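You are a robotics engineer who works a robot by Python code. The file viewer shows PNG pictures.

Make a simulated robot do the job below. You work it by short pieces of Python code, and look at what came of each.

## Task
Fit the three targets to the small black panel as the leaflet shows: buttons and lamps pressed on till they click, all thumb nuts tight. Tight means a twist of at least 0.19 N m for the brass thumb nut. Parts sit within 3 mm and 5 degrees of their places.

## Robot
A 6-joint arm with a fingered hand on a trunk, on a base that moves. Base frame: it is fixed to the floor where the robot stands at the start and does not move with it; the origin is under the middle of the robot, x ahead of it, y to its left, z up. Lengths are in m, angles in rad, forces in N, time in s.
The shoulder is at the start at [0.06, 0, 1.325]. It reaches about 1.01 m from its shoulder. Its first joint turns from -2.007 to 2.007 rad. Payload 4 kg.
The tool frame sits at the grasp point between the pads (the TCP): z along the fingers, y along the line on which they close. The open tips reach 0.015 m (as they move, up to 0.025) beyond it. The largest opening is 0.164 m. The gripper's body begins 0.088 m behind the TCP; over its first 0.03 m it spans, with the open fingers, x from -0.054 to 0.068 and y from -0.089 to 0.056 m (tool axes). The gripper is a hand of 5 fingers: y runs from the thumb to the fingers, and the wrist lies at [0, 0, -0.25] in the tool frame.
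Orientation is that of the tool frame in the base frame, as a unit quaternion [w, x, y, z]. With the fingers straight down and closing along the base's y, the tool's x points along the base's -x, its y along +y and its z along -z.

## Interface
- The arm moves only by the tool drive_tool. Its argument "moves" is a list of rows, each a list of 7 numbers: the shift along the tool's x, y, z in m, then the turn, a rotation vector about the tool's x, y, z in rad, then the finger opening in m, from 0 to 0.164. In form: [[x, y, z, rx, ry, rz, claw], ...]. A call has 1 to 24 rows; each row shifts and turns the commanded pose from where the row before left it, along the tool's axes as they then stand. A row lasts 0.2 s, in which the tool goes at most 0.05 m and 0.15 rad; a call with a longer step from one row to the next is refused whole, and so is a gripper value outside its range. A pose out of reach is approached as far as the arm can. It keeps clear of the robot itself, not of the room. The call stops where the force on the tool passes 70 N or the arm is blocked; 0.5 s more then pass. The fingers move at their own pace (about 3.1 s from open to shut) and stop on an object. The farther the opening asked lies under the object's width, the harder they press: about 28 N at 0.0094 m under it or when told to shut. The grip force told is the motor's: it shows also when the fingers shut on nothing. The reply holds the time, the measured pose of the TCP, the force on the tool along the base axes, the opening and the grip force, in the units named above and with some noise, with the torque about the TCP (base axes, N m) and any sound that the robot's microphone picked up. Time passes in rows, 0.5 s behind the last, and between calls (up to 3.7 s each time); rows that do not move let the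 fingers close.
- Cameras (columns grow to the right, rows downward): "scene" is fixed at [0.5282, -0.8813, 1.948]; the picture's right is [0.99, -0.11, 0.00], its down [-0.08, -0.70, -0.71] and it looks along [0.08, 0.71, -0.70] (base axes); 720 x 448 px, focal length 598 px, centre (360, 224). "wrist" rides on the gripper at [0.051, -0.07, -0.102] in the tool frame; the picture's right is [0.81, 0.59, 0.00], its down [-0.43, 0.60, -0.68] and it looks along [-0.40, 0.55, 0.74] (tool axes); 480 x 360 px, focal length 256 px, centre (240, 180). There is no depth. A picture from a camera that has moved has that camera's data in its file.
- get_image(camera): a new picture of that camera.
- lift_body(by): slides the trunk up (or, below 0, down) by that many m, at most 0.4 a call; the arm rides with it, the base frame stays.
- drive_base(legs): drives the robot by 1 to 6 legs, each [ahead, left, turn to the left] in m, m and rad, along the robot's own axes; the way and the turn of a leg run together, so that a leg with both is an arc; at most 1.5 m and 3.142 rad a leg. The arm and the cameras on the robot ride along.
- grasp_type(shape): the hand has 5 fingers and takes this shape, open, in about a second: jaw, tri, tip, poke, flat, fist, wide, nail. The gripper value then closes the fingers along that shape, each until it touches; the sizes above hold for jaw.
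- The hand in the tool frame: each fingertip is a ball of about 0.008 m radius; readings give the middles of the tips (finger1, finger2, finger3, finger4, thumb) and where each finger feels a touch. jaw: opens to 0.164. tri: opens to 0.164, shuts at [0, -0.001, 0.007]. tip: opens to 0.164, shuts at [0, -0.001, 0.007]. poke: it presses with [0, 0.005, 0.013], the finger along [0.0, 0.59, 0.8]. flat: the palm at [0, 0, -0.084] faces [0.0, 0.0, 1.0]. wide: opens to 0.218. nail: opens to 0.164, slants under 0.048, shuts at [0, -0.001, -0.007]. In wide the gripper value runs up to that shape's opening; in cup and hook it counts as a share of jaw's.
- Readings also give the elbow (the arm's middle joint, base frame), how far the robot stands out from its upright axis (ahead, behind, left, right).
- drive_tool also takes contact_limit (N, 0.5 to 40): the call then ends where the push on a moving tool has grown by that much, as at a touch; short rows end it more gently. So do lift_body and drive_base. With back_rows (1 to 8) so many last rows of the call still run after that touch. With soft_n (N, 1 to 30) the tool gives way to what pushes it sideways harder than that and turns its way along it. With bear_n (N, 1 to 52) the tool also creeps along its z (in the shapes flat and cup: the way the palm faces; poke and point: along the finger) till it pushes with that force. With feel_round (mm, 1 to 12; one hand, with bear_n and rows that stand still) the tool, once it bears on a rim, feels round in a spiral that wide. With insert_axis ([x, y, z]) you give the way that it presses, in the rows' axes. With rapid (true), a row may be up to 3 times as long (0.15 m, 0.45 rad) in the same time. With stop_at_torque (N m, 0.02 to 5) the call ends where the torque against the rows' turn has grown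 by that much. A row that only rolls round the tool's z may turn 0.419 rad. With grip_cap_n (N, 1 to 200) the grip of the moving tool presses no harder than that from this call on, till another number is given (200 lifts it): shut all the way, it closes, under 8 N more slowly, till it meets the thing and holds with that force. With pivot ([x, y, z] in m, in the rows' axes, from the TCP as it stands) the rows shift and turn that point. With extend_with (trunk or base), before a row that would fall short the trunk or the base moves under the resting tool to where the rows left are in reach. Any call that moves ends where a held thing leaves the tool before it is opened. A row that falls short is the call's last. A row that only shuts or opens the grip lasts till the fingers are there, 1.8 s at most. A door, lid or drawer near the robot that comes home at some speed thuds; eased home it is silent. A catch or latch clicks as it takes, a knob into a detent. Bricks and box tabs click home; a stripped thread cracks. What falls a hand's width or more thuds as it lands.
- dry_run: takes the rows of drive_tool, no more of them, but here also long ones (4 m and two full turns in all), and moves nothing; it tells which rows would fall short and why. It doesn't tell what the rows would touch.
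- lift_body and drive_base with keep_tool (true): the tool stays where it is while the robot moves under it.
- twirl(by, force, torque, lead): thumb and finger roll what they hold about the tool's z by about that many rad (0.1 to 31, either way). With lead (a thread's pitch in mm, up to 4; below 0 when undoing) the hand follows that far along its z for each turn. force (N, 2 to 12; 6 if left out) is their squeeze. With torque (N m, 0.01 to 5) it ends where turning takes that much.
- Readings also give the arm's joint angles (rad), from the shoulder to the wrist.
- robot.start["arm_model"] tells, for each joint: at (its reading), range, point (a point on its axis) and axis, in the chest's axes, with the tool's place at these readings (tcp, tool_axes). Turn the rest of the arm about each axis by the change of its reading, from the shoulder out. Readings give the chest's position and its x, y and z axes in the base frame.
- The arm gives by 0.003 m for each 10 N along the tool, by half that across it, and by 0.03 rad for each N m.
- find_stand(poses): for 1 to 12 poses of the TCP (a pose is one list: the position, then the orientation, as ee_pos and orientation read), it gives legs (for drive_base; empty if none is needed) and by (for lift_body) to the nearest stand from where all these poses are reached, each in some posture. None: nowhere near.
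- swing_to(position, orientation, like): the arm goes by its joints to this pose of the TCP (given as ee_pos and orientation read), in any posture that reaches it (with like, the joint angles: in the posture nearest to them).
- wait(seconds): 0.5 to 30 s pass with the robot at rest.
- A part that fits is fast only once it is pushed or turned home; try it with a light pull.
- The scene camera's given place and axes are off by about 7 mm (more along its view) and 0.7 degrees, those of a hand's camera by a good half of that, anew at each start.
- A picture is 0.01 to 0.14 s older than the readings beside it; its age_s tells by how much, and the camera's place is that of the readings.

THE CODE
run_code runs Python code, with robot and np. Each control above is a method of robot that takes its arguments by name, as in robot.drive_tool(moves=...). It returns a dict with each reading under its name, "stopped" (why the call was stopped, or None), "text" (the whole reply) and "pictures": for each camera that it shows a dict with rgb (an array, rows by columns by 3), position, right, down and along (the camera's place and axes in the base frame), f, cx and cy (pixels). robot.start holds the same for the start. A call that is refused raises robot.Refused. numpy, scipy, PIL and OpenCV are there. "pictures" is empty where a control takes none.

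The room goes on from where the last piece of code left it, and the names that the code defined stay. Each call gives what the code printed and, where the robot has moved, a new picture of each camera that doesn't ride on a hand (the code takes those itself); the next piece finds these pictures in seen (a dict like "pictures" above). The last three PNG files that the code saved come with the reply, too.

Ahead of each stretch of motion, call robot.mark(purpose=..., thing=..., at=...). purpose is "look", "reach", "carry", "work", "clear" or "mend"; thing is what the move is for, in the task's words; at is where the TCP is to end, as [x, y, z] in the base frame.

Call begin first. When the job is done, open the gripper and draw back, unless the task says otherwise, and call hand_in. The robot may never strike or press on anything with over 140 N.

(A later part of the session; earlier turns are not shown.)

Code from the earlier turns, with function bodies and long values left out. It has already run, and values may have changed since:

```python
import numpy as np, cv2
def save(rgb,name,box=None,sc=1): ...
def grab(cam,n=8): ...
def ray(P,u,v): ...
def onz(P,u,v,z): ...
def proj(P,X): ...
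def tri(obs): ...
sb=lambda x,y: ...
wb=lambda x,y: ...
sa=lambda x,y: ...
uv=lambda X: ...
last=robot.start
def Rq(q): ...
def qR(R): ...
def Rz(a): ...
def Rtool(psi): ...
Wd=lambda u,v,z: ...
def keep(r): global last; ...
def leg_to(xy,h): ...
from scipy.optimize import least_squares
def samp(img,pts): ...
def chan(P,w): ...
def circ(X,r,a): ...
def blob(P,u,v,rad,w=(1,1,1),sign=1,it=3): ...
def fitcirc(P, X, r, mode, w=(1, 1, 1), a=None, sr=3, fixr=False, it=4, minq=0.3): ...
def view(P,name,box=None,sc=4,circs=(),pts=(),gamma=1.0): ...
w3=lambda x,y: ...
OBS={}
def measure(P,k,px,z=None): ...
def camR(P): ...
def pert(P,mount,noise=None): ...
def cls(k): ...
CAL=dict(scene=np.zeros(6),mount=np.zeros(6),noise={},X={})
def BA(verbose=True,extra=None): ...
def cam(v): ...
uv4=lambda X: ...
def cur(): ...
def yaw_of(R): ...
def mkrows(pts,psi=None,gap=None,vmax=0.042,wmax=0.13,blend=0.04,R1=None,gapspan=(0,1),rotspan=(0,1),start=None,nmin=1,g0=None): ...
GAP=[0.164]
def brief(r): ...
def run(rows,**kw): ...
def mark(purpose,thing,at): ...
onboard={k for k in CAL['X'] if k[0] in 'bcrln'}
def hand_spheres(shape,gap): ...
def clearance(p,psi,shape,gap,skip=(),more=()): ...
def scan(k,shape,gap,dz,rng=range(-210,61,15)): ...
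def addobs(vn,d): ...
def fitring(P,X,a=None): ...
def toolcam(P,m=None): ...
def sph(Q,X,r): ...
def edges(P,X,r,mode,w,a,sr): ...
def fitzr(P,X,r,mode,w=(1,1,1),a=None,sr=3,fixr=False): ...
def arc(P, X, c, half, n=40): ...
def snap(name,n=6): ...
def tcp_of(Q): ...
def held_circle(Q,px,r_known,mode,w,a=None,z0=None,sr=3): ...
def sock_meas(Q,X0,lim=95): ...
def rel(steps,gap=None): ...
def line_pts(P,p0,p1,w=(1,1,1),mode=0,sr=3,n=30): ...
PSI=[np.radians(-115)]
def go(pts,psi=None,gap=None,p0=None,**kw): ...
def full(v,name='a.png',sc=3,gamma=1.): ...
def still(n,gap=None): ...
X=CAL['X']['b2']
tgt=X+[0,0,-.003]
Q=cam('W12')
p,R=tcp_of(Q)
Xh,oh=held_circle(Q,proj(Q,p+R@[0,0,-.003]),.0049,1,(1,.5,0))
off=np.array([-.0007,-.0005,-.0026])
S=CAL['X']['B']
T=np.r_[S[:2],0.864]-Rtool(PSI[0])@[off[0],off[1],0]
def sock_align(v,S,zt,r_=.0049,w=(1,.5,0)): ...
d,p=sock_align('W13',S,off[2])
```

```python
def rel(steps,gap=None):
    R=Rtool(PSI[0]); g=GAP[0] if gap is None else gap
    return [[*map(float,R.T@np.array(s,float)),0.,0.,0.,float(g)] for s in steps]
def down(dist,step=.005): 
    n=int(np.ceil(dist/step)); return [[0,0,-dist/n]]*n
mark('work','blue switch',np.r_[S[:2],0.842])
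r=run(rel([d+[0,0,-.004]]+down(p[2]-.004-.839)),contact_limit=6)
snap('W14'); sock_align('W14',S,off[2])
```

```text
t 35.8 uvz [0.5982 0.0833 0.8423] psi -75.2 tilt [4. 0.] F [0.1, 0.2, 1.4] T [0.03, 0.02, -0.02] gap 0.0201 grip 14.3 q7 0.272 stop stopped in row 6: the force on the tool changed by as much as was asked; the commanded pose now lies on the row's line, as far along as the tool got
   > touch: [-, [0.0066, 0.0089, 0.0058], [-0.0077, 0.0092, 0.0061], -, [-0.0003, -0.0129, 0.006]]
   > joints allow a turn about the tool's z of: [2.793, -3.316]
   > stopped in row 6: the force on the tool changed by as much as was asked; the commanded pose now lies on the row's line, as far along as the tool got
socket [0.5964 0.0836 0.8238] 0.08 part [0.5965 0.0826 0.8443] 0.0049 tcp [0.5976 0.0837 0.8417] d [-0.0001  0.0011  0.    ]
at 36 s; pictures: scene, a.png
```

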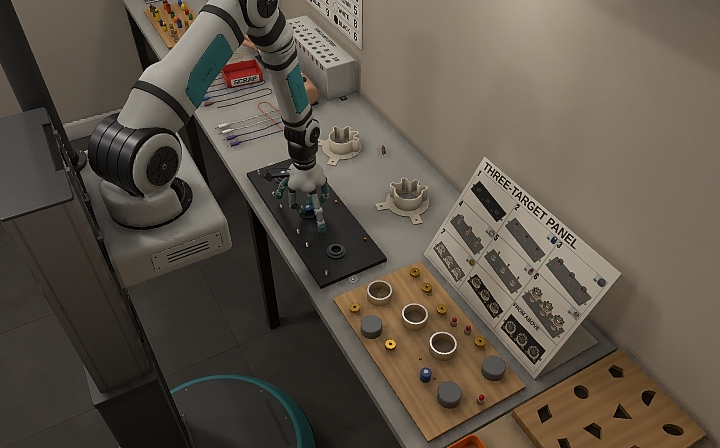

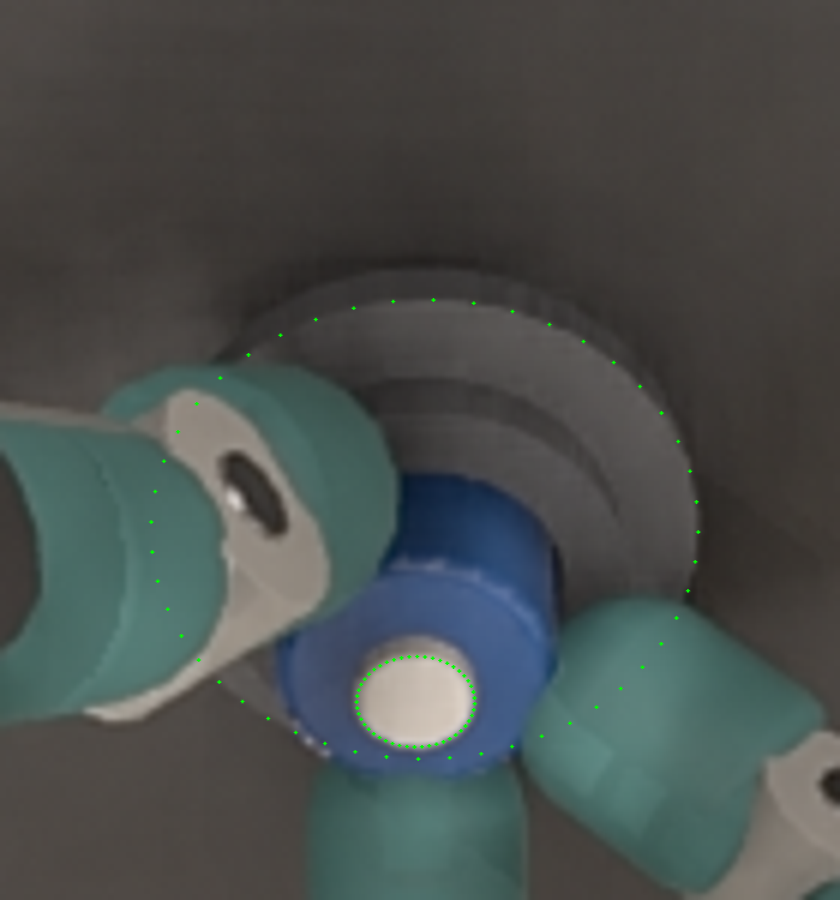

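```python
p,R=tcp_of(cam('W14')); X=CAL['X']['b3']
mark('clear','blue switch',p+[0,0,.02]); run(still(1,.038))
mark('reach','blue switch',X)
go([p+[0,0,.06],X+[0,0,.065],X+[0,0,.035]],psi=-72,p0=p,blend=.04)
snap('W15'); addobs('W15',dict(b3=None,n2=None)); BA(False); full('W15')
p,R=tcp_of(cam('W15')); X=CAL['X']['b3']; print(uv4(p),uv4(X))
```

```text
t 37.5 uvz [0.5983 0.0831 0.8418] psi -75.2 tilt [4. 0.] F [0.5, -0.4, -0.6] T [-0.02, 0.02, 0.0] gap 0.0374 grip 0.1 q7 0.276 stop None
   > mean force: [-0.17, 0.04, 0.81]
   > joints allow a turn about the tool's z of: [2.793, -3.316]
t 42.1 uvz [ 0.5959 -0.4946  0.8757] psi -72.0 tilt [-3.  3.] F [0.0, 0.5, 0.4] T [0.0, 0.01, 0.03] gap 0.0375 grip 0.0 q7 -1.038 stop None
   > joints allow a turn about the tool's z of: [4.014, -1.92]
[ 0.5956 -0.4944  0.8751] [ 0.5952 -0.4948  0.8405]
at 42 s; pictures: scene, a.png
```

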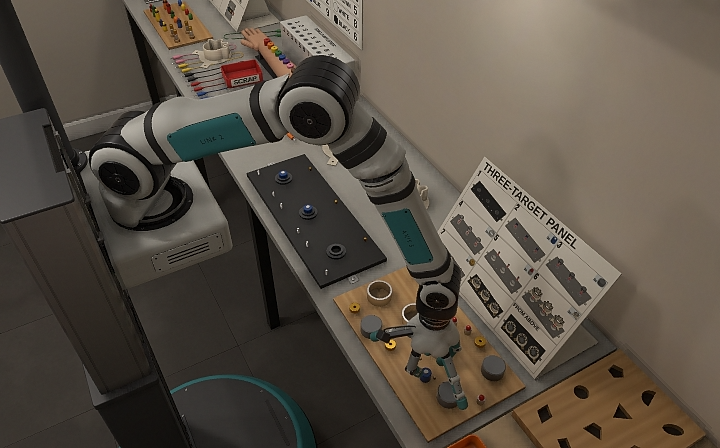

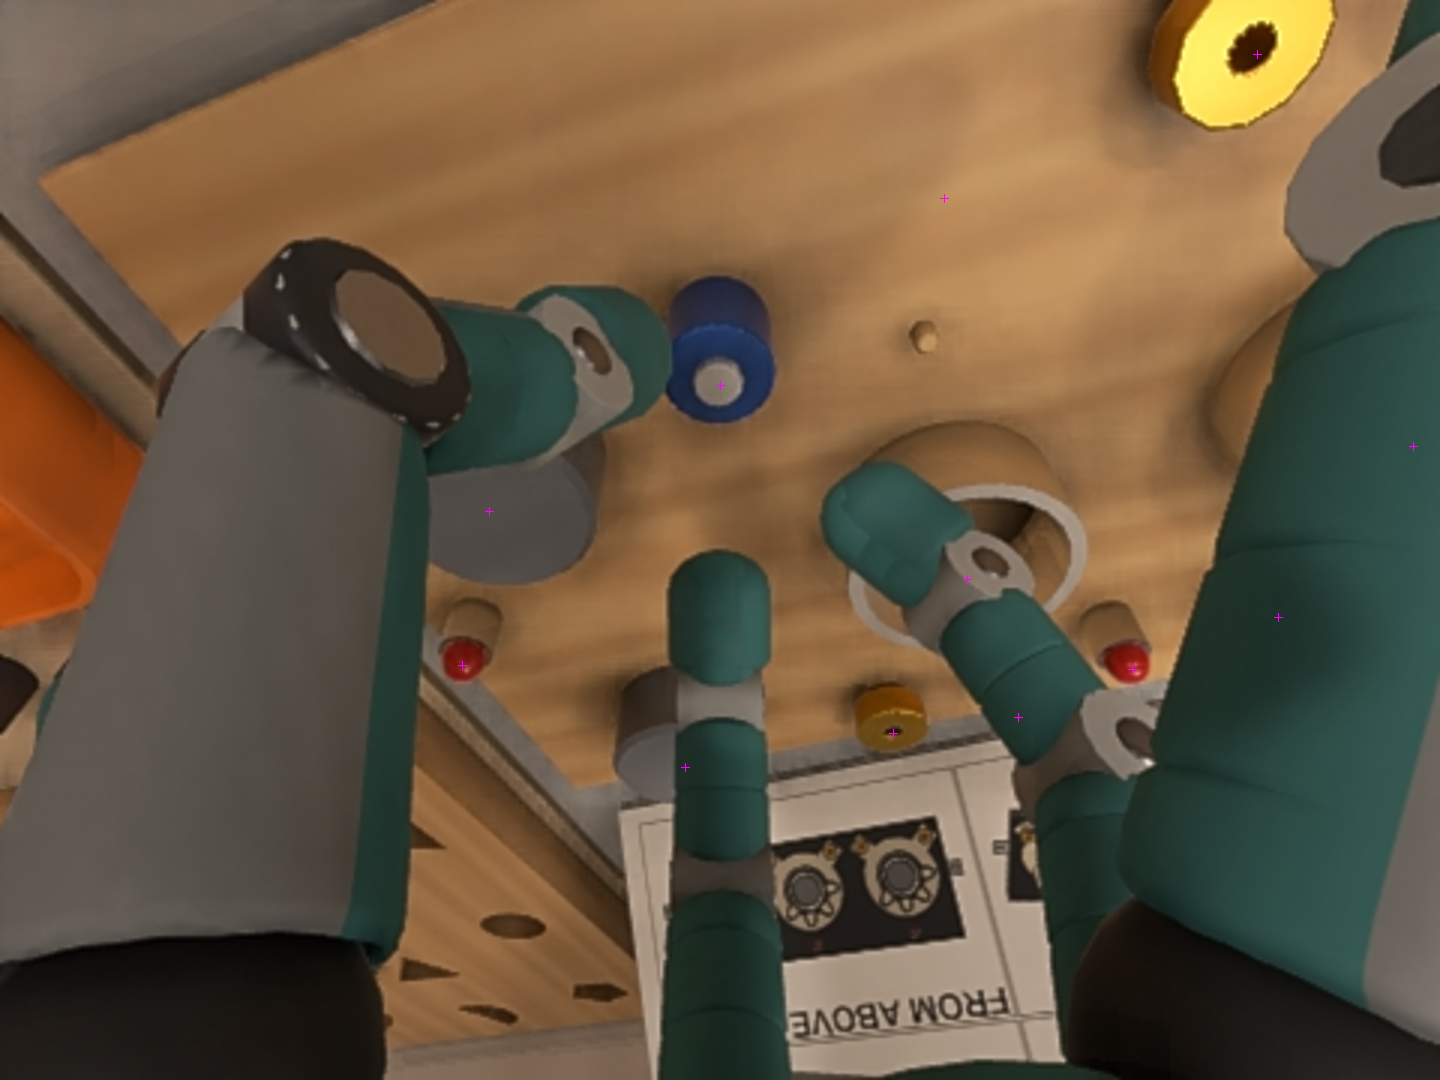

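```python
del OBS['W15','n2']; addobs('W15',dict(n6=None,l2=w3(1127,662),l3=w3(464,660))); BA(False)
Q=cam('W15'); p,R=tcp_of(Q); X=fitcirc(Q,CAL['X']['b3'],.0049,1,w=(1,.5,0))['X']; print(uv4(p),uv4(X))
tgt=X+[0,0,-.003]
go([tgt+[0,0,.02],tgt],p0=p,vmax=.02,tail=still(3,.014),grip_cap_n=14)
snap('W16'); Q=cam('W16'); p,R=tcp_of(Q)
Xh,oh=held_circle(Q,proj(Q,p+R@[0,0,-.003]),.0049,1,(1,.5,0)); off=R.T@(Xh-p); print('plunger in tool',off,oh['rms'])
assert last['grasp_force']>10 and .018<last['finger_gap']<.023 and np.abs(off[:2]).max()<.002
onboard.discard('b3'); S=CAL['X']['A']
mark('carry','blue switch',np.r_[S[:2],0.843])
T=np.r_[S[:2],0.864]-Rtool(PSI[0])@[off[0],off[1],0]
go([p+[0,0,.062],np.r_[T[:2],0.898],T],p0=p,blend=.035)
snap('W17'); d,p=sock_align('W17',S,off[2])
```

```text
[ 0.596  -0.4943  0.8753] [ 0.5958 -0.4952  0.8404]
t 44.7 uvz [ 0.5961 -0.4936  0.8369] psi -72.0 tilt [-3.  3.] F [-0.6, -0.3, -0.7] T [0.01, 0.0, -0.02] gap 0.0211 grip 10.2 q7 -1.038 stop None
   > mean force: [0.26, 0.09, -0.15]
   > touch: [-, [0.0067, 0.0102, 0.0059], [-0.0072, 0.0094, 0.0065], -, [-0.0002, -0.0116, 0.0056]]
   > joints allow a turn about the tool's z of: [4.014, -1.92]
plunger in tool [-0.00160806  0.00078697 -0.00182199] 0.099807290710325
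t 48.5 uvz [ 0.5954 -0.0848  0.8645] psi -72.0 tilt [-3.  3.] F [-0.4, 0.0, -0.6] T [0.0, 0.01, 0.0] gap 0.0208 grip 9.8 q7 -0.187 stop None
   > touch: [-, [0.0064, 0.0103, 0.0059], [-0.0064, 0.009, 0.0065], -, [0.0001, -0.0117, 0.0063]]
   > joints allow a turn about the tool's z of: [3.142, -2.793]
socket [ 0.5969 -0.0828  0.8237] 0.1 part [ 0.5965 -0.0864  0.8663] 0.0049 tcp [ 0.5955 -0.0851  0.8645] d [0.0003 0.0036 0.    ]
at 49 s; pictures: scene, a.png
```

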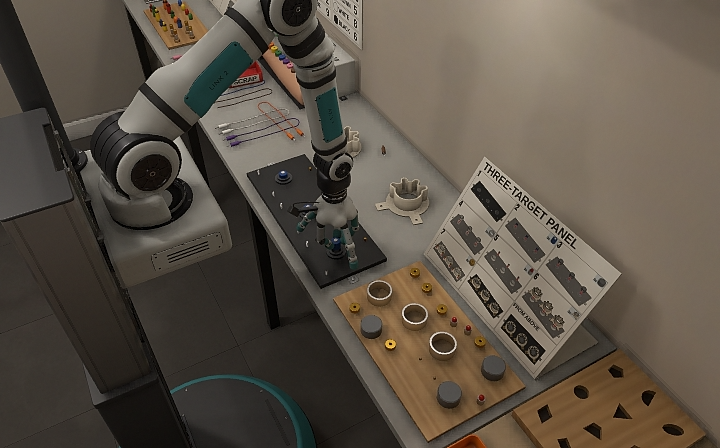

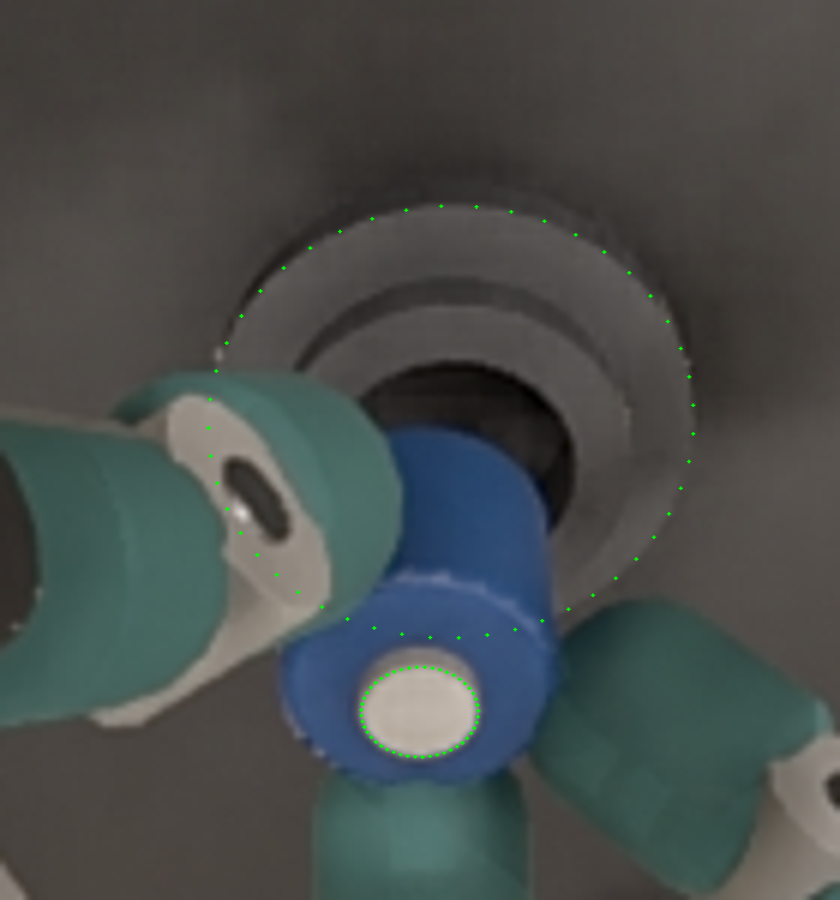

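```python
d,p=sock_align('W17',S,-.0033)
mark('work','blue switch',np.r_[S[:2],0.842])
r=run(rel([d+[0,0,-.003]]+down(p[2]-.003-.839)),contact_limit=6)
snap('W18'); d,p=sock_align('W18',S,-.0033)
for k in('c1','c2','c3'): scan(k,'tri',.062,0.002,range(-180,31,15))
```

```text
socket [ 0.5969 -0.0828  0.8237] 0.1 part [ 0.5954 -0.086   0.8678] 0.0049 tcp [ 0.5955 -0.0851  0.8645] d [0.0015 0.0032 0.    ]
t 50.4 uvz [ 0.5962 -0.0797  0.8426] psi -72.0 tilt [2. 4.] F [1.3, -0.5, 1.7] T [0.0, -0.08, 0.01] gap 0.0204 grip 11.3 q7 -0.173 stop stopped in row 6: the force on the tool changed by as much as was asked; the commanded pose now lies on the row's line, as far along as the tool got
   > touch: [-, [0.007, 0.0104, 0.0061], [-0.0083, 0.0102, 0.0085], -, [-0.0003, -0.0121, 0.0058]]
   > joints allow a turn about the tool's z of: [3.142, -2.967]
   > stopped in row 6: the force on the tool changed by as much as was asked; the commanded pose now lies on the row's line, as far along as the tool got
socket [ 0.5965 -0.0819  0.8237] 0.1 part [ 0.5956 -0.0809  0.8453] 0.0048 tcp [ 0.5956 -0.0801  0.842 ] d [ 0.0009 -0.001   0.    ]
c1 -180 [(0.007, 'n1'), (0.0217, 'r1')]
c1 -165 [(0.0078, 'n1'), (0.0007, 'r1')]
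c1 -150 [(0.0082, 'n2'), (-0.0003, 'r1')]
c1 -135 [(0.0037, 'n2'), (-0.0, 'r1')]
c1 -120 [(0.0054, 'n2'), (0.0195, 'r1')]
c1 -105 [(0.0122, 'n2'), (0.0335, 'n1')]
c1 -90 [(0.0171, 'r1'), (0.0364, 'n1')]
c1 -75 [(0.0152, 'r1'), (0.0406, 'n2')]
c1 -60 [(0.0168, 'n1'), (0.0362, 'n2')]
c1 -45 [(0.0094, 'n1'), (0.0242, 'r3')]
c1 -30 [(0.0066, 'n1'), (0.0121, 'r3')]
c1 -15 [(0.0097, 'n1'), (0.0033, 'r2')]
c1 0 [(0.0058, 'n2'), (-0.0003, 'r2')]
c1 15 [(0.0036, 'n2'), (-0.0003, 'r2')]
c1 30 [(0.0077, 'n2'), (0.0135, 'r2')]
c2 -180 [(0.012, 'l3'), (0.0046, 'c3')]
c2 -165 [(0.0074, 'l3'), (0.0203, 'r3')]
c2 -150 [(0.01, 'l3'), (-0.0003, 'r3')]
c2 -135 [(0.0183, 'l3'), (-0.0003, 'r3')]
c2 -120 [(0.0193, 'l3'), (0.0005, 'r3')]
c2 -105 [(0.0106, 'l3'), (0.026, 'r3')]
c2 -90 [(0.0074, 'l3'), (0.0368, 'n2')]
c2 -75 [(0.0113, 'l3'), (0.0518, 'n2')]
c2 -60 [(0.0203, 'l3'), (0.062, 'l3')]
c2 -45 [(0.0304, 'l3'), (0.0486, 'l3')]
c2 -30 [(0.0406, 'l3'), (0.039, 'l3')]
c2 -15 [(0.0383, 'r3'), (0.0366, 'l3')]
c2 0 [(0.033, 'r3'), (0.0126, 'c3')]
c2 15 [(0.0255, 'l3'), (0.002, 'c3')]
c2 30 [(0.0154, 'l3'), (0.002, 'c3')]
c3 -180 [(0.013, 'n6'), (-0.0323, 'leaflet')]
c3 -165 [(0.0198, 'n6'), (-0.0208, 'leaflet')]
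c3 -150 [(0.0291, 'n6'), (-0.0036, 'leaflet')]
c3 -135 [(0.0332, 'r3'), (0.0183, 'leaflet')]
c3 -120 [(0.0228, 'leaflet'), (0.0064, 'l2')]
c3 -105 [(0.0249, 'leaflet'), (0.0096, 'l2')]
c3 -90 [(0.027, 'n6'), (-0.0003, 'r3')]
c3 -75 [(0.0181, 'n6'), (-0.0003, 'r3')]
c3 -60 [(0.0121, 'n6'), (-0.0002, 'r3')]
c3 -45 [(0.011, 'n6'), (0.0183, 'leaflet')]
c3 -30 [(0.0153, 'n6'), (-0.0036, 'leaflet')]
c3 -15 [(0.0233, 'n6'), (-0.0208, 'leaflet')]
c3 0 [(0.0166, 'n6'), (-0.0323, 'leaflet')]
c3 15 [(0.0114, 'n6'), (-0.0371, 'leaflet')]
c3 30 [(0.0114, 'n6'), (-0.035, 'leaflet')]
at 50 s; pictures: scene, a.png
```

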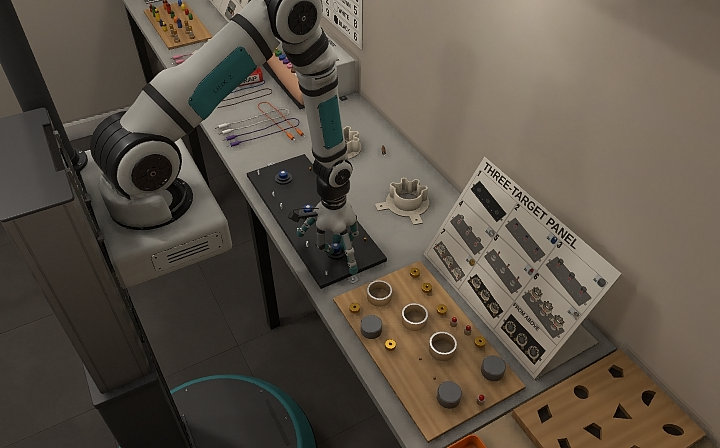

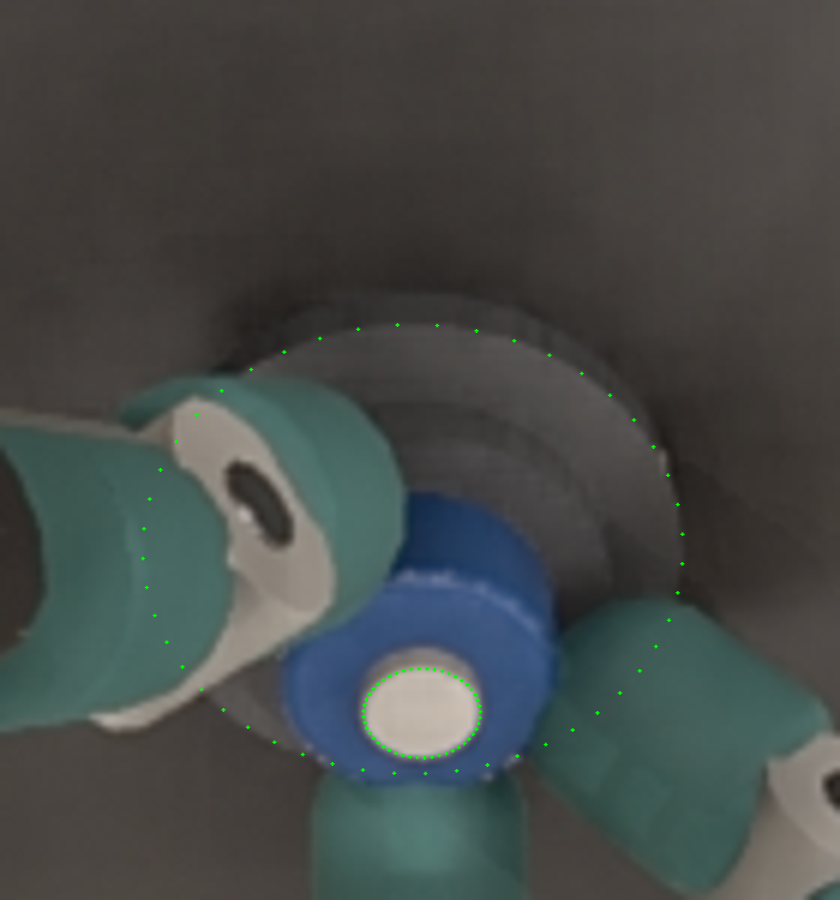

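```python
p,R=tcp_of(cam('W18')); X=CAL['X']['c1']
mark('clear','blue switch',p+[0,0,.02]); run(still(1,.038))
mark('reach','grey button',X)
go([p+[0,0,.055],X+[0,0,.062],X+[0,0,.04]],psi=-80,gap=.064,p0=p,blend=.03,gapspan=(0,.5))
snap('W19'); full('W19')
Q=cam('W19'); p,R=tcp_of(Q); print(last['fingertips'])
```

```text
t 52.1 uvz [ 0.5958 -0.0794  0.8422] psi -72.0 tilt [-1.  3.] F [-0.8, 0.2, 0.5] T [0.0, 0.04, -0.02] gap 0.039 grip 0.0 q7 -0.18 stop None
   > mean force: [0.34, -0.17, 0.68]
   > joints allow a turn about the tool's z of: [3.142, -2.967]
t 55.2 uvz [ 0.5582 -0.3316  0.8765] psi -80.1 tilt [-2.  1.] F [-0.8, 0.2, 1.0] T [0.03, 0.01, -0.01] gap 0.064 grip 0.1 q7 -0.661 stop None
   > joints allow a turn about the tool's z of: [3.665, -2.269]
[[0.1135, -0.0361, -0.0105], [0.0241, 0.0321, 0.0061], [-0.024, 0.0321, 0.0059], [-0.1128, -0.0361, -0.0112], [0.0002, -0.0392, 0.007]]
at 55 s; pictures: scene, a.png
```

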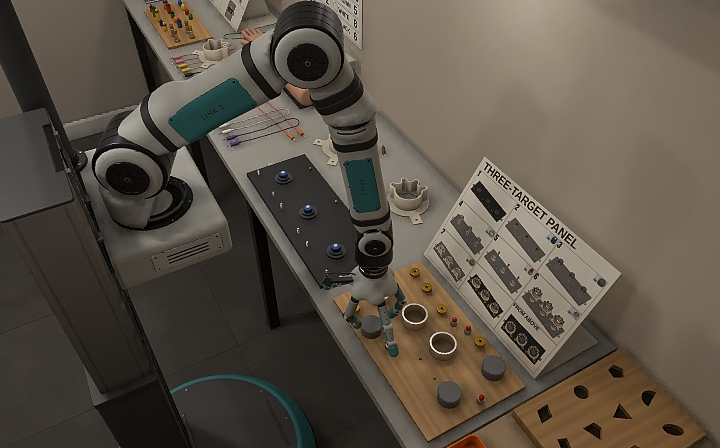

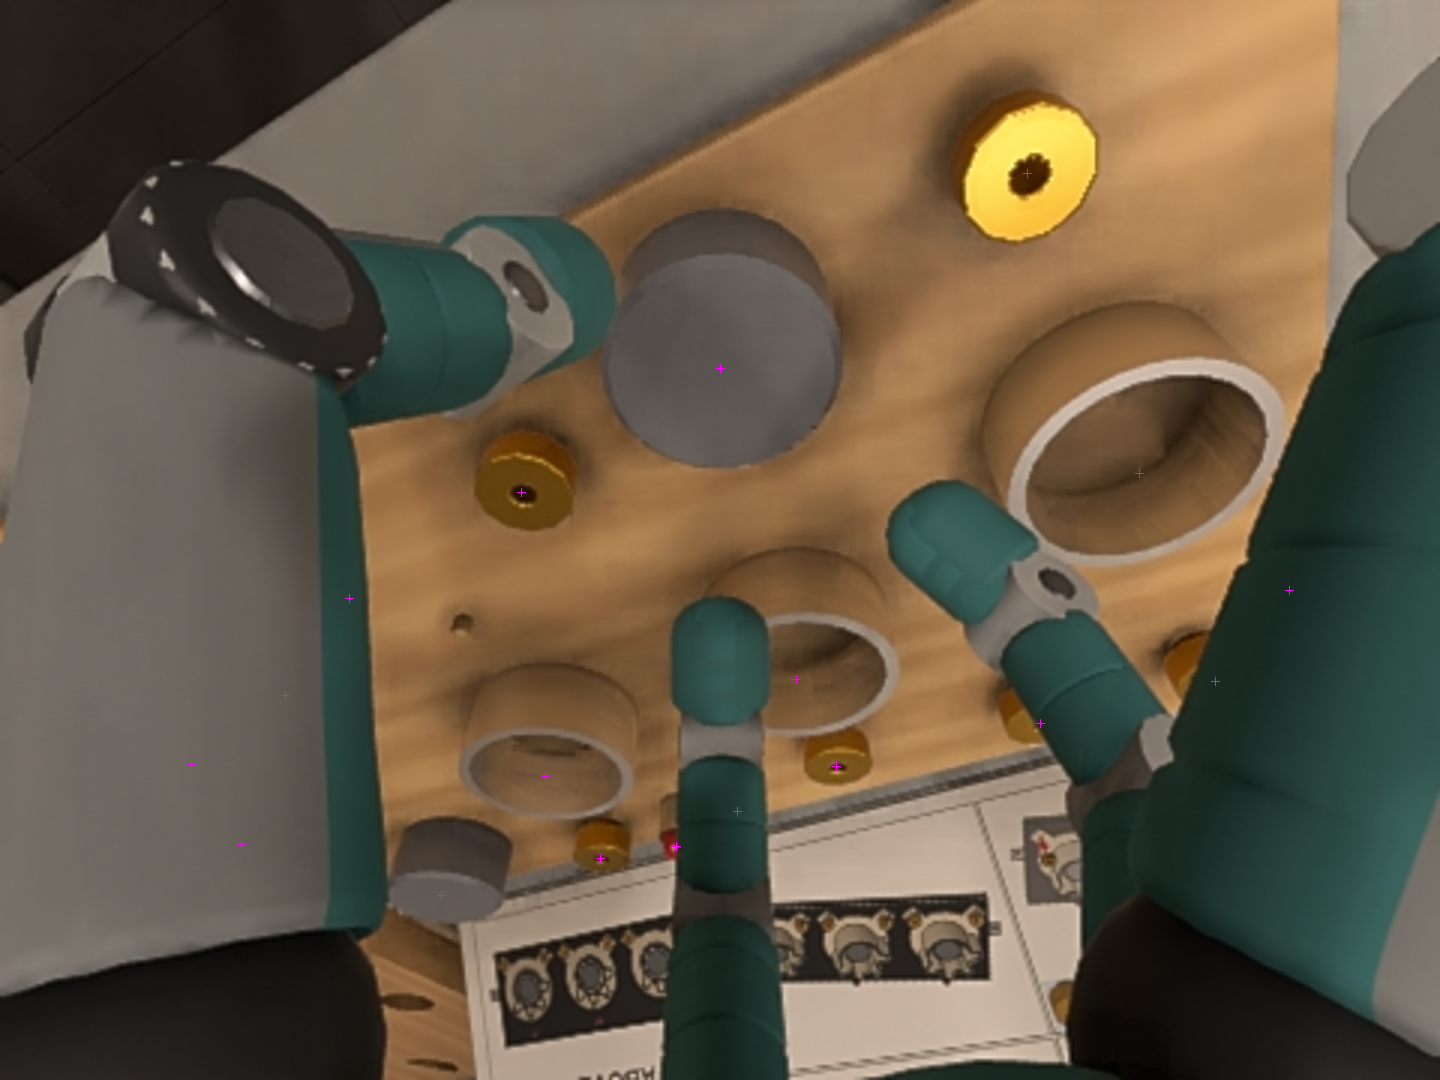

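```python
def nblob(Q,k):
    X=CAL['X'][k]; o=fitcirc(Q,X,.003,-1,sr=2.5); return o['px']
for k in('n1','n2','n5','n6'): OBS['W19',k]=nblob(cam('W19'),k)
Q=cam('W19'); o1,o2=fitring(Q,CAL['X']['r1'],arc(Q,CAL['X']['r1'],np.pi*.9,150)); OBS['W19','r1']=(o1['px']+o2['px'])/2; print(o1['r'],o2['r'])
BA(False); Q=cam('W19'); p,R=tcp_of(Q); X=CAL['X']['c1']
wc=(-1,0,1.3)
t=fitcirc(Q,X-[0,0,.0015],.0238,1,w=wc,a=arc(Q,X,np.pi,85),sr=4); print('far rim',uv4(t['X']),t['r'],t['rms'])
t2=fitzr(Q,t['X'],t['r'],1,wc,arc(Q,X,0,60),sr=3,fixr=True); print('near rim',t2)
bt=fitzr(Q,np.r_[t['X'][:2],.8135],t['r'],1,wc,arc(Q,X,0,60),sr=3,fixr=True); print('bottom',bt)
view(Q,'a.png',(190,60,290,165),10,circs=[(t['X'],t['r']),bt[:2]]); print(uv4(X),uv4(p))
```

```text
0.029525003231147876 0.025611485586047148
far rim [ 0.5584 -0.3324  0.8361] 0.02426565733511218 0.2889267325574892
near rim (array([ 0.64396507, -0.08715907,  0.83164201]), np.float64(0.02426565733511218), 0.3017229080230844)
bottom (array([ 0.64396507, -0.08715907,  0.80817543]), np.float64(0.02426565733511218), 0.3100695854047675)
[ 0.5564 -0.3314  0.8376] [ 0.557  -0.3315  0.8769]
at 55 s; pictures: a.png
```

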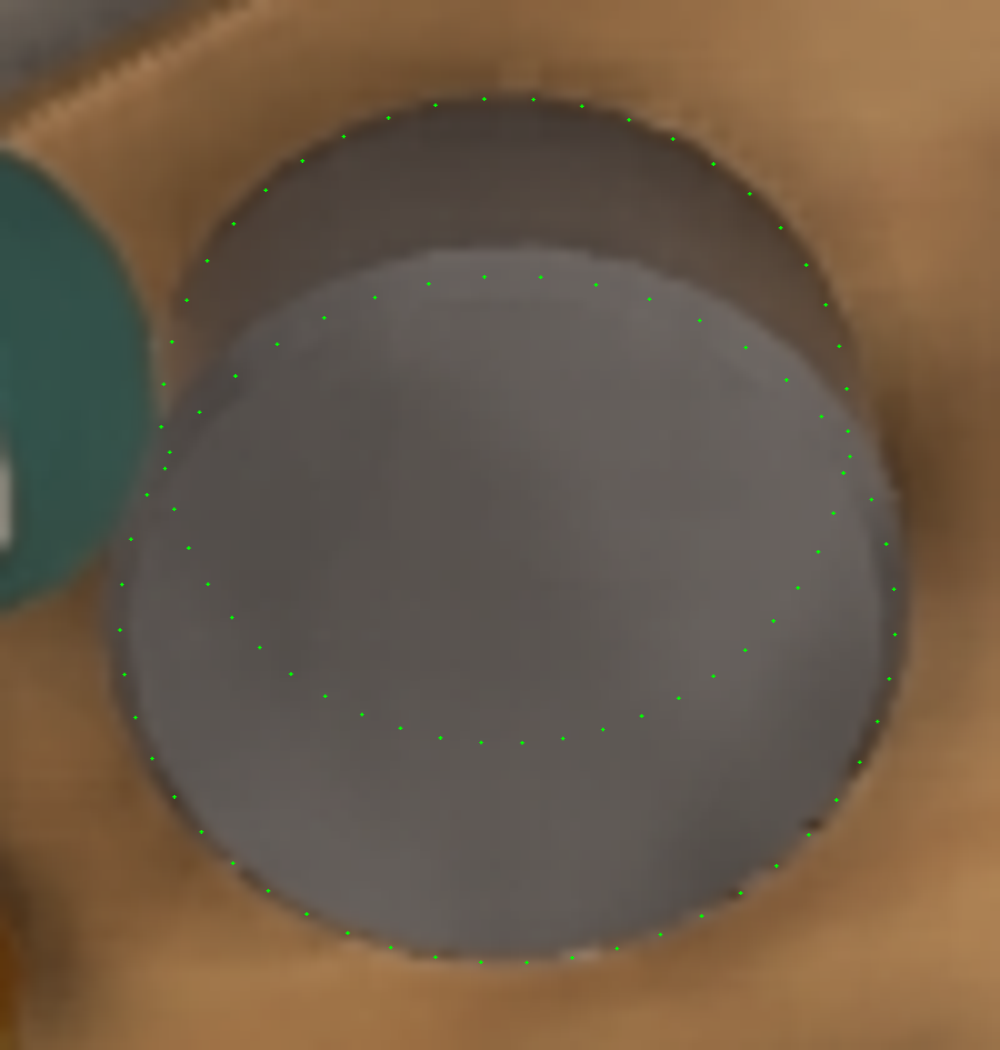

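```python
def fitmodel(Q,X,parts,free=(0,1),it=4,sr=4):
    """parts: (dz,r,mode,w,arc centre,half). Fits the coordinates in free."""
    X=np.array(X,float); free=list(free)
    for k in range(it):
        E=[]
        for dz,r_,mode,w,c,h in parts:
            a=arc(Q,X,c,h,max(10,int(h*.7))); e,n,ok=edges(Q,X+[0,0,dz],r_,mode,w,a,sr if k<2 else 1.5); E.append((dz,r_,a,e,n,ok))
        def res(x):
            Y=X.copy(); Y[free]=x
            return np.concatenate([((proj(Q,circ(Y+[0,0,dz],r_,a))-e)*n).sum(1)[ok] for dz,r_,a,e,n,ok in E])
        o=least_squares(res,X[free],loss='cauchy',f_scale=.3,x_scale=1e-3); X[free]=o.x
    return X,round(float(np.median(np.abs(o.fun))),2),[(X+[0,0,q[0]],q[1]) for q in parts]
b0=fitcirc(Q,np.r_[X[:2],.8128],.025,1,w=wc,a=arc(Q,X,0,75),sr=3); print(uv4(b0['X']),b0['r'],b0['rms'])
n0=fitcirc(Q,np.r_[X[:2],.835],.025,1,w=wc,a=arc(Q,X,0,110),sr=3); print(uv4(n0['X']),n0['r'],n0['rms'])
f0=fitzr(Q,np.r_[b0['X'][:2],.8376],.0235,1,wc,arc(Q,X,np.pi,45)); print(f0)
n1=fitzr(Q,np.r_[b0['X'][:2],.835],.025,1,wc,arc(Q,X,0,110)); print(n1)
view(Q,'a.png',(190,60,290,165),10,circs=[(b0['X'],b0['r']),f0[:2],n1[:2]])
Xc=np.r_[b0['X'][:2],.8376]; tgt=Xc+[0,0,-.003]
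go([tgt+[0,0,.02],tgt],p0=p,vmax=.02,tail=still(3,.03),grip_cap_n=28)
snap('W20'); Q=cam('W20'); p,R=tcp_of(Q); view(Q,'b.png',(150,60,330,240),6)
```

```text
[ 0.5571 -0.3323  0.8128] 0.02455951479424092 0.2244928912793741
[ 0.5582 -0.3324  0.835 ] 0.02533150474383791 0.17901867164105423
(array([ 0.642759  , -0.08747204,  0.84040903]), np.float64(0.022214049227681384), 0.36189043449471525)
(array([ 0.642759  , -0.08747204,  0.83639159]), np.float64(0.024882392568013226), 0.2181974552035339)
t 57.9 uvz [ 0.557  -0.3326  0.8351] psi -80.0 tilt [-1.  3.] F [-0.5, 0.2, -0.2] T [0.01, 0.03, 0.0] gap 0.0468 grip 28.2 q7 -0.67 stop None
   > mean force: [0.32, 0.33, 0.12]
   > touch: [-, [0.0149, 0.0195, 0.0053], [-0.0145, 0.0194, 0.0052], -, [-0.0004, -0.0247, 0.0046]]
   > joints allow a turn about the tool's z of: [3.665, -2.443]
at 58 s; pictures: scene, a.png, b.png
```

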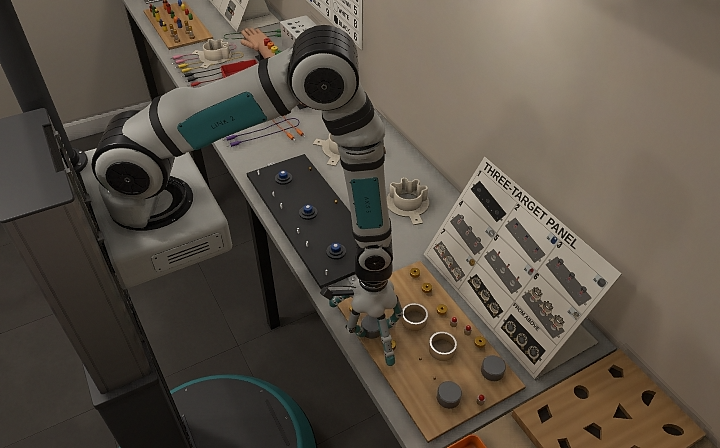

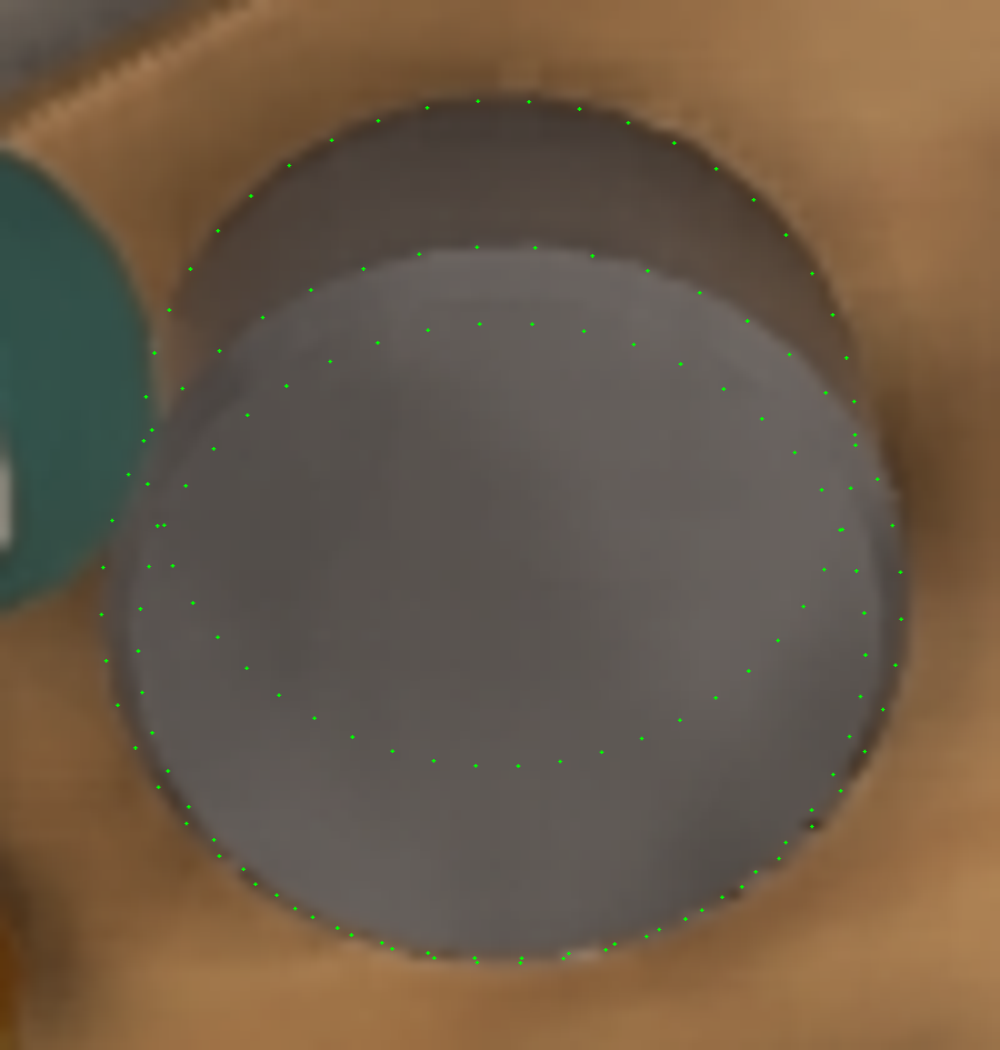

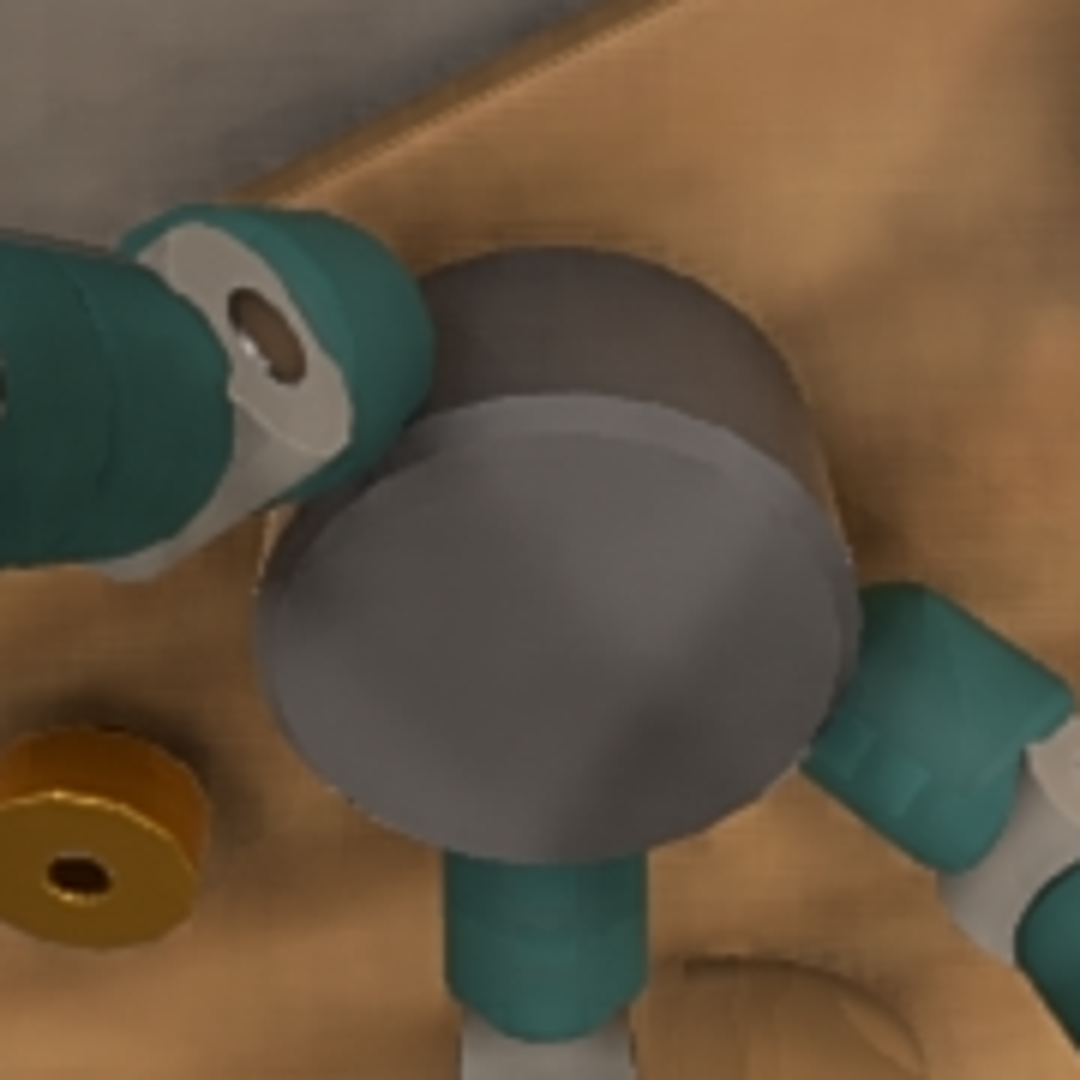

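```python
capm=[(0,.0248,1,wc,-.45,45),(.0236,.0248,1,wc,-.45,45),(.0254,.0235,0,(1,1,1),np.pi,50)]
Xh,e,cs=fitmodel(Q,np.r_[p[:2],.8128],capm); off=R.T@(Xh-p); print('cap bottom in tool',off,e)
view(Q,'b.png',(150,60,330,240),6,circs=cs)
onboard.discard('c1'); S=CAL['X']['C']
mark('carry','grey button',np.r_[S[:2],0.855])
T=np.r_[S[:2],0.873]
go([p+[0,0,.065],np.r_[T[:2],0.90],T],p0=p,blend=.035)
snap('W21'); Q=cam('W21'); p,R=tcp_of(Q)
b=fitcirc(Q,S-[0,0,.0058],.0252,1,a=arc(Q,S,-.3,55),sr=5,fixr=True); print(uv4(b['X']),b['rms'],uv4(p))
view(Q,'a.png',(150,40,330,240),6,circs=[(b['X'],.0252),(p+R@off,.0248,(255,255,0))],gamma=.7)
```

```text
cap bottom in tool [-0.00011355  0.00201323  0.02217998] 0.47
t 62.6 uvz [0.5963 0.2493 0.8725] psi -80.2 tilt [ 2. -1.] F [0.3, 0.9, 0.3] T [-0.01, -0.01, -0.02] gap 0.0468 grip 28.4 q7 0.609 stop None
   > touch: [-, [0.0153, 0.0202, 0.0056], [-0.014, 0.0191, 0.0049], -, [-0.0001, -0.0243, 0.0055]]
   > joints allow a turn about the tool's z of: [2.269, -3.491]
[0.5963 0.248  0.8238] 0.09956943038656398 [0.5959 0.2496 0.8728]
at 63 s; pictures: scene, b.png, a.png
```

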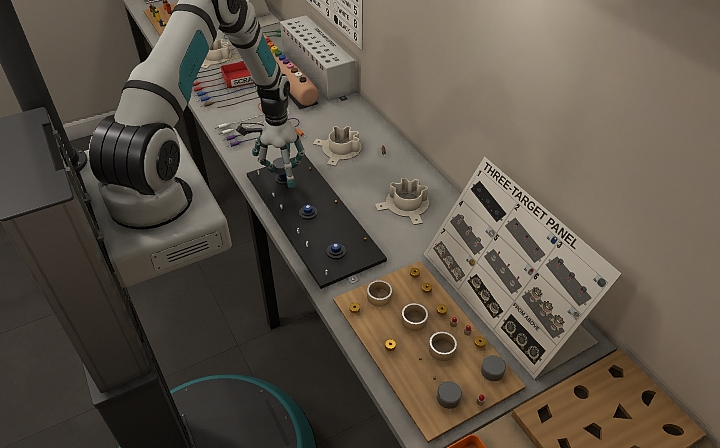

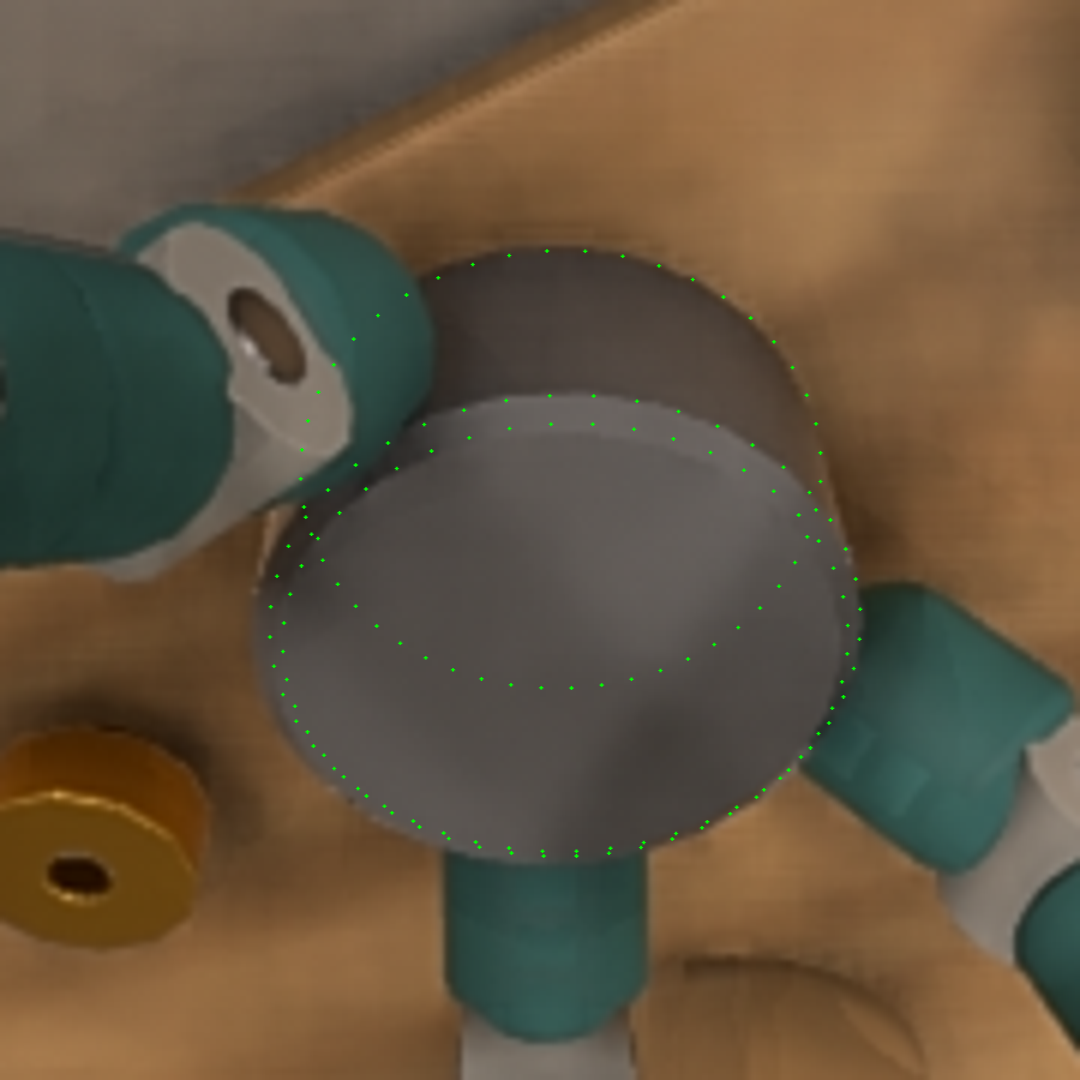

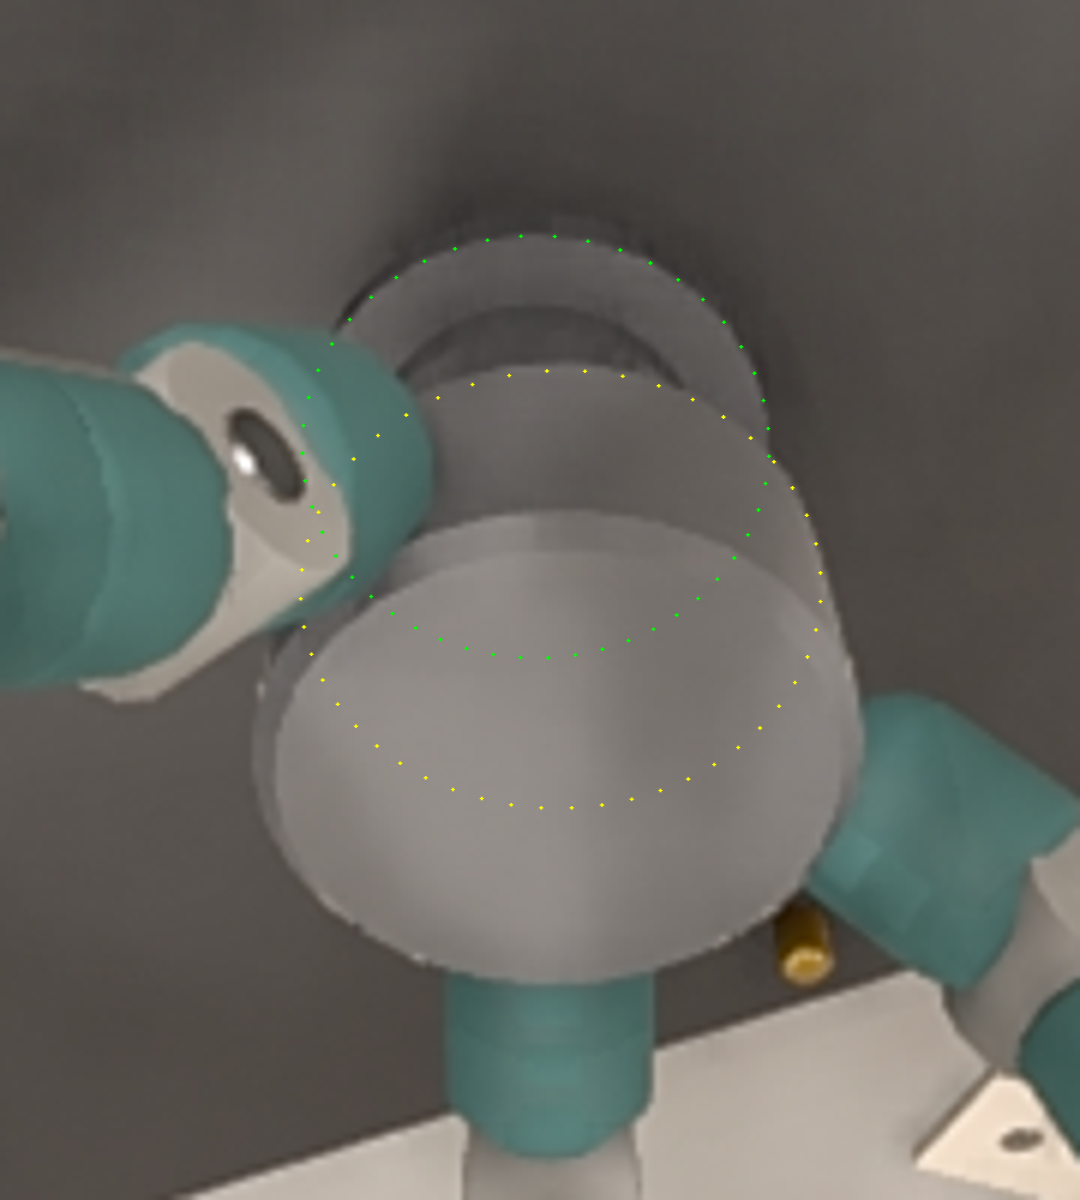

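```python
o=fitcirc(Q,p+R@[0,0,-.0035],.0235,1,a=np.r_[arc(Q,p,-.2,50),arc(Q,p,np.pi,80)],sr=3); print((R.T@(o['X']-p)).round(4),o['r'],o['rms'])
o2=fitcirc(Q,p+R@[0,0,-.001],.025,1,a=np.r_[arc(Q,p,-.5,40),arc(Q,p,np.pi/2+.3,20,15),arc(Q,p,-np.pi/2,15,15)],sr=3); print((R.T@(o2['X']-p)).round(4),o2['r'],o2['rms'])
view(Q,'a.png',(150,40,330,240),6,circs=[(o['X'],o['r']),(o2['X'],o2['r'],(255,255,0))],gamma=.7)
off=np.array([.0003,.0003,.0222]); d=b['X']-(p+R@off); d[2]=0; print(uv4(d))
mark('work','grey button',np.r_[S[:2],0.848])
r=run(rel([d+[0,0,-.002]]+down(.030,.004)),contact_limit=6)
snap('W22'); Q=cam('W22'); p,R=tcp_of(Q); print(uv4(p))
view(Q,'b.png',(150,40,330,240),6,gamma=.7)
```

```text
[ 0.      0.0009 -0.0035] 0.025290260127220986 0.10361055235596067
[-0.0012  0.0026 -0.001 ] 0.025913896590326287 0.1107004453840644
[ 0.0002 -0.0019  0.    ]
t 64.9 uvz [0.5967 0.2482 0.8489] psi -79.9 tilt [3. 1.] F [0.3, 0.6, 1.8] T [0.04, -0.02, 0.0] gap 0.0475 grip 27.9 q7 0.609 stop stopped in row 9: the force on the tool changed by as much as was asked; the commanded pose now lies on the row's line, as far along as the tool got
   > touch: [-, [0.015, 0.02, 0.0049], [-0.015, 0.0191, 0.0052], -, [-0.0001, -0.0249, 0.0053]]
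   > joints allow a turn about the tool's z of: [2.269, -3.491]
   > stopped in row 9: the force on the tool changed by as much as was asked; the commanded pose now lies on the row's line, as far along as the tool got
[0.5958 0.2474 0.8488]
at 65 s; pictures: scene, a.png, b.png
```

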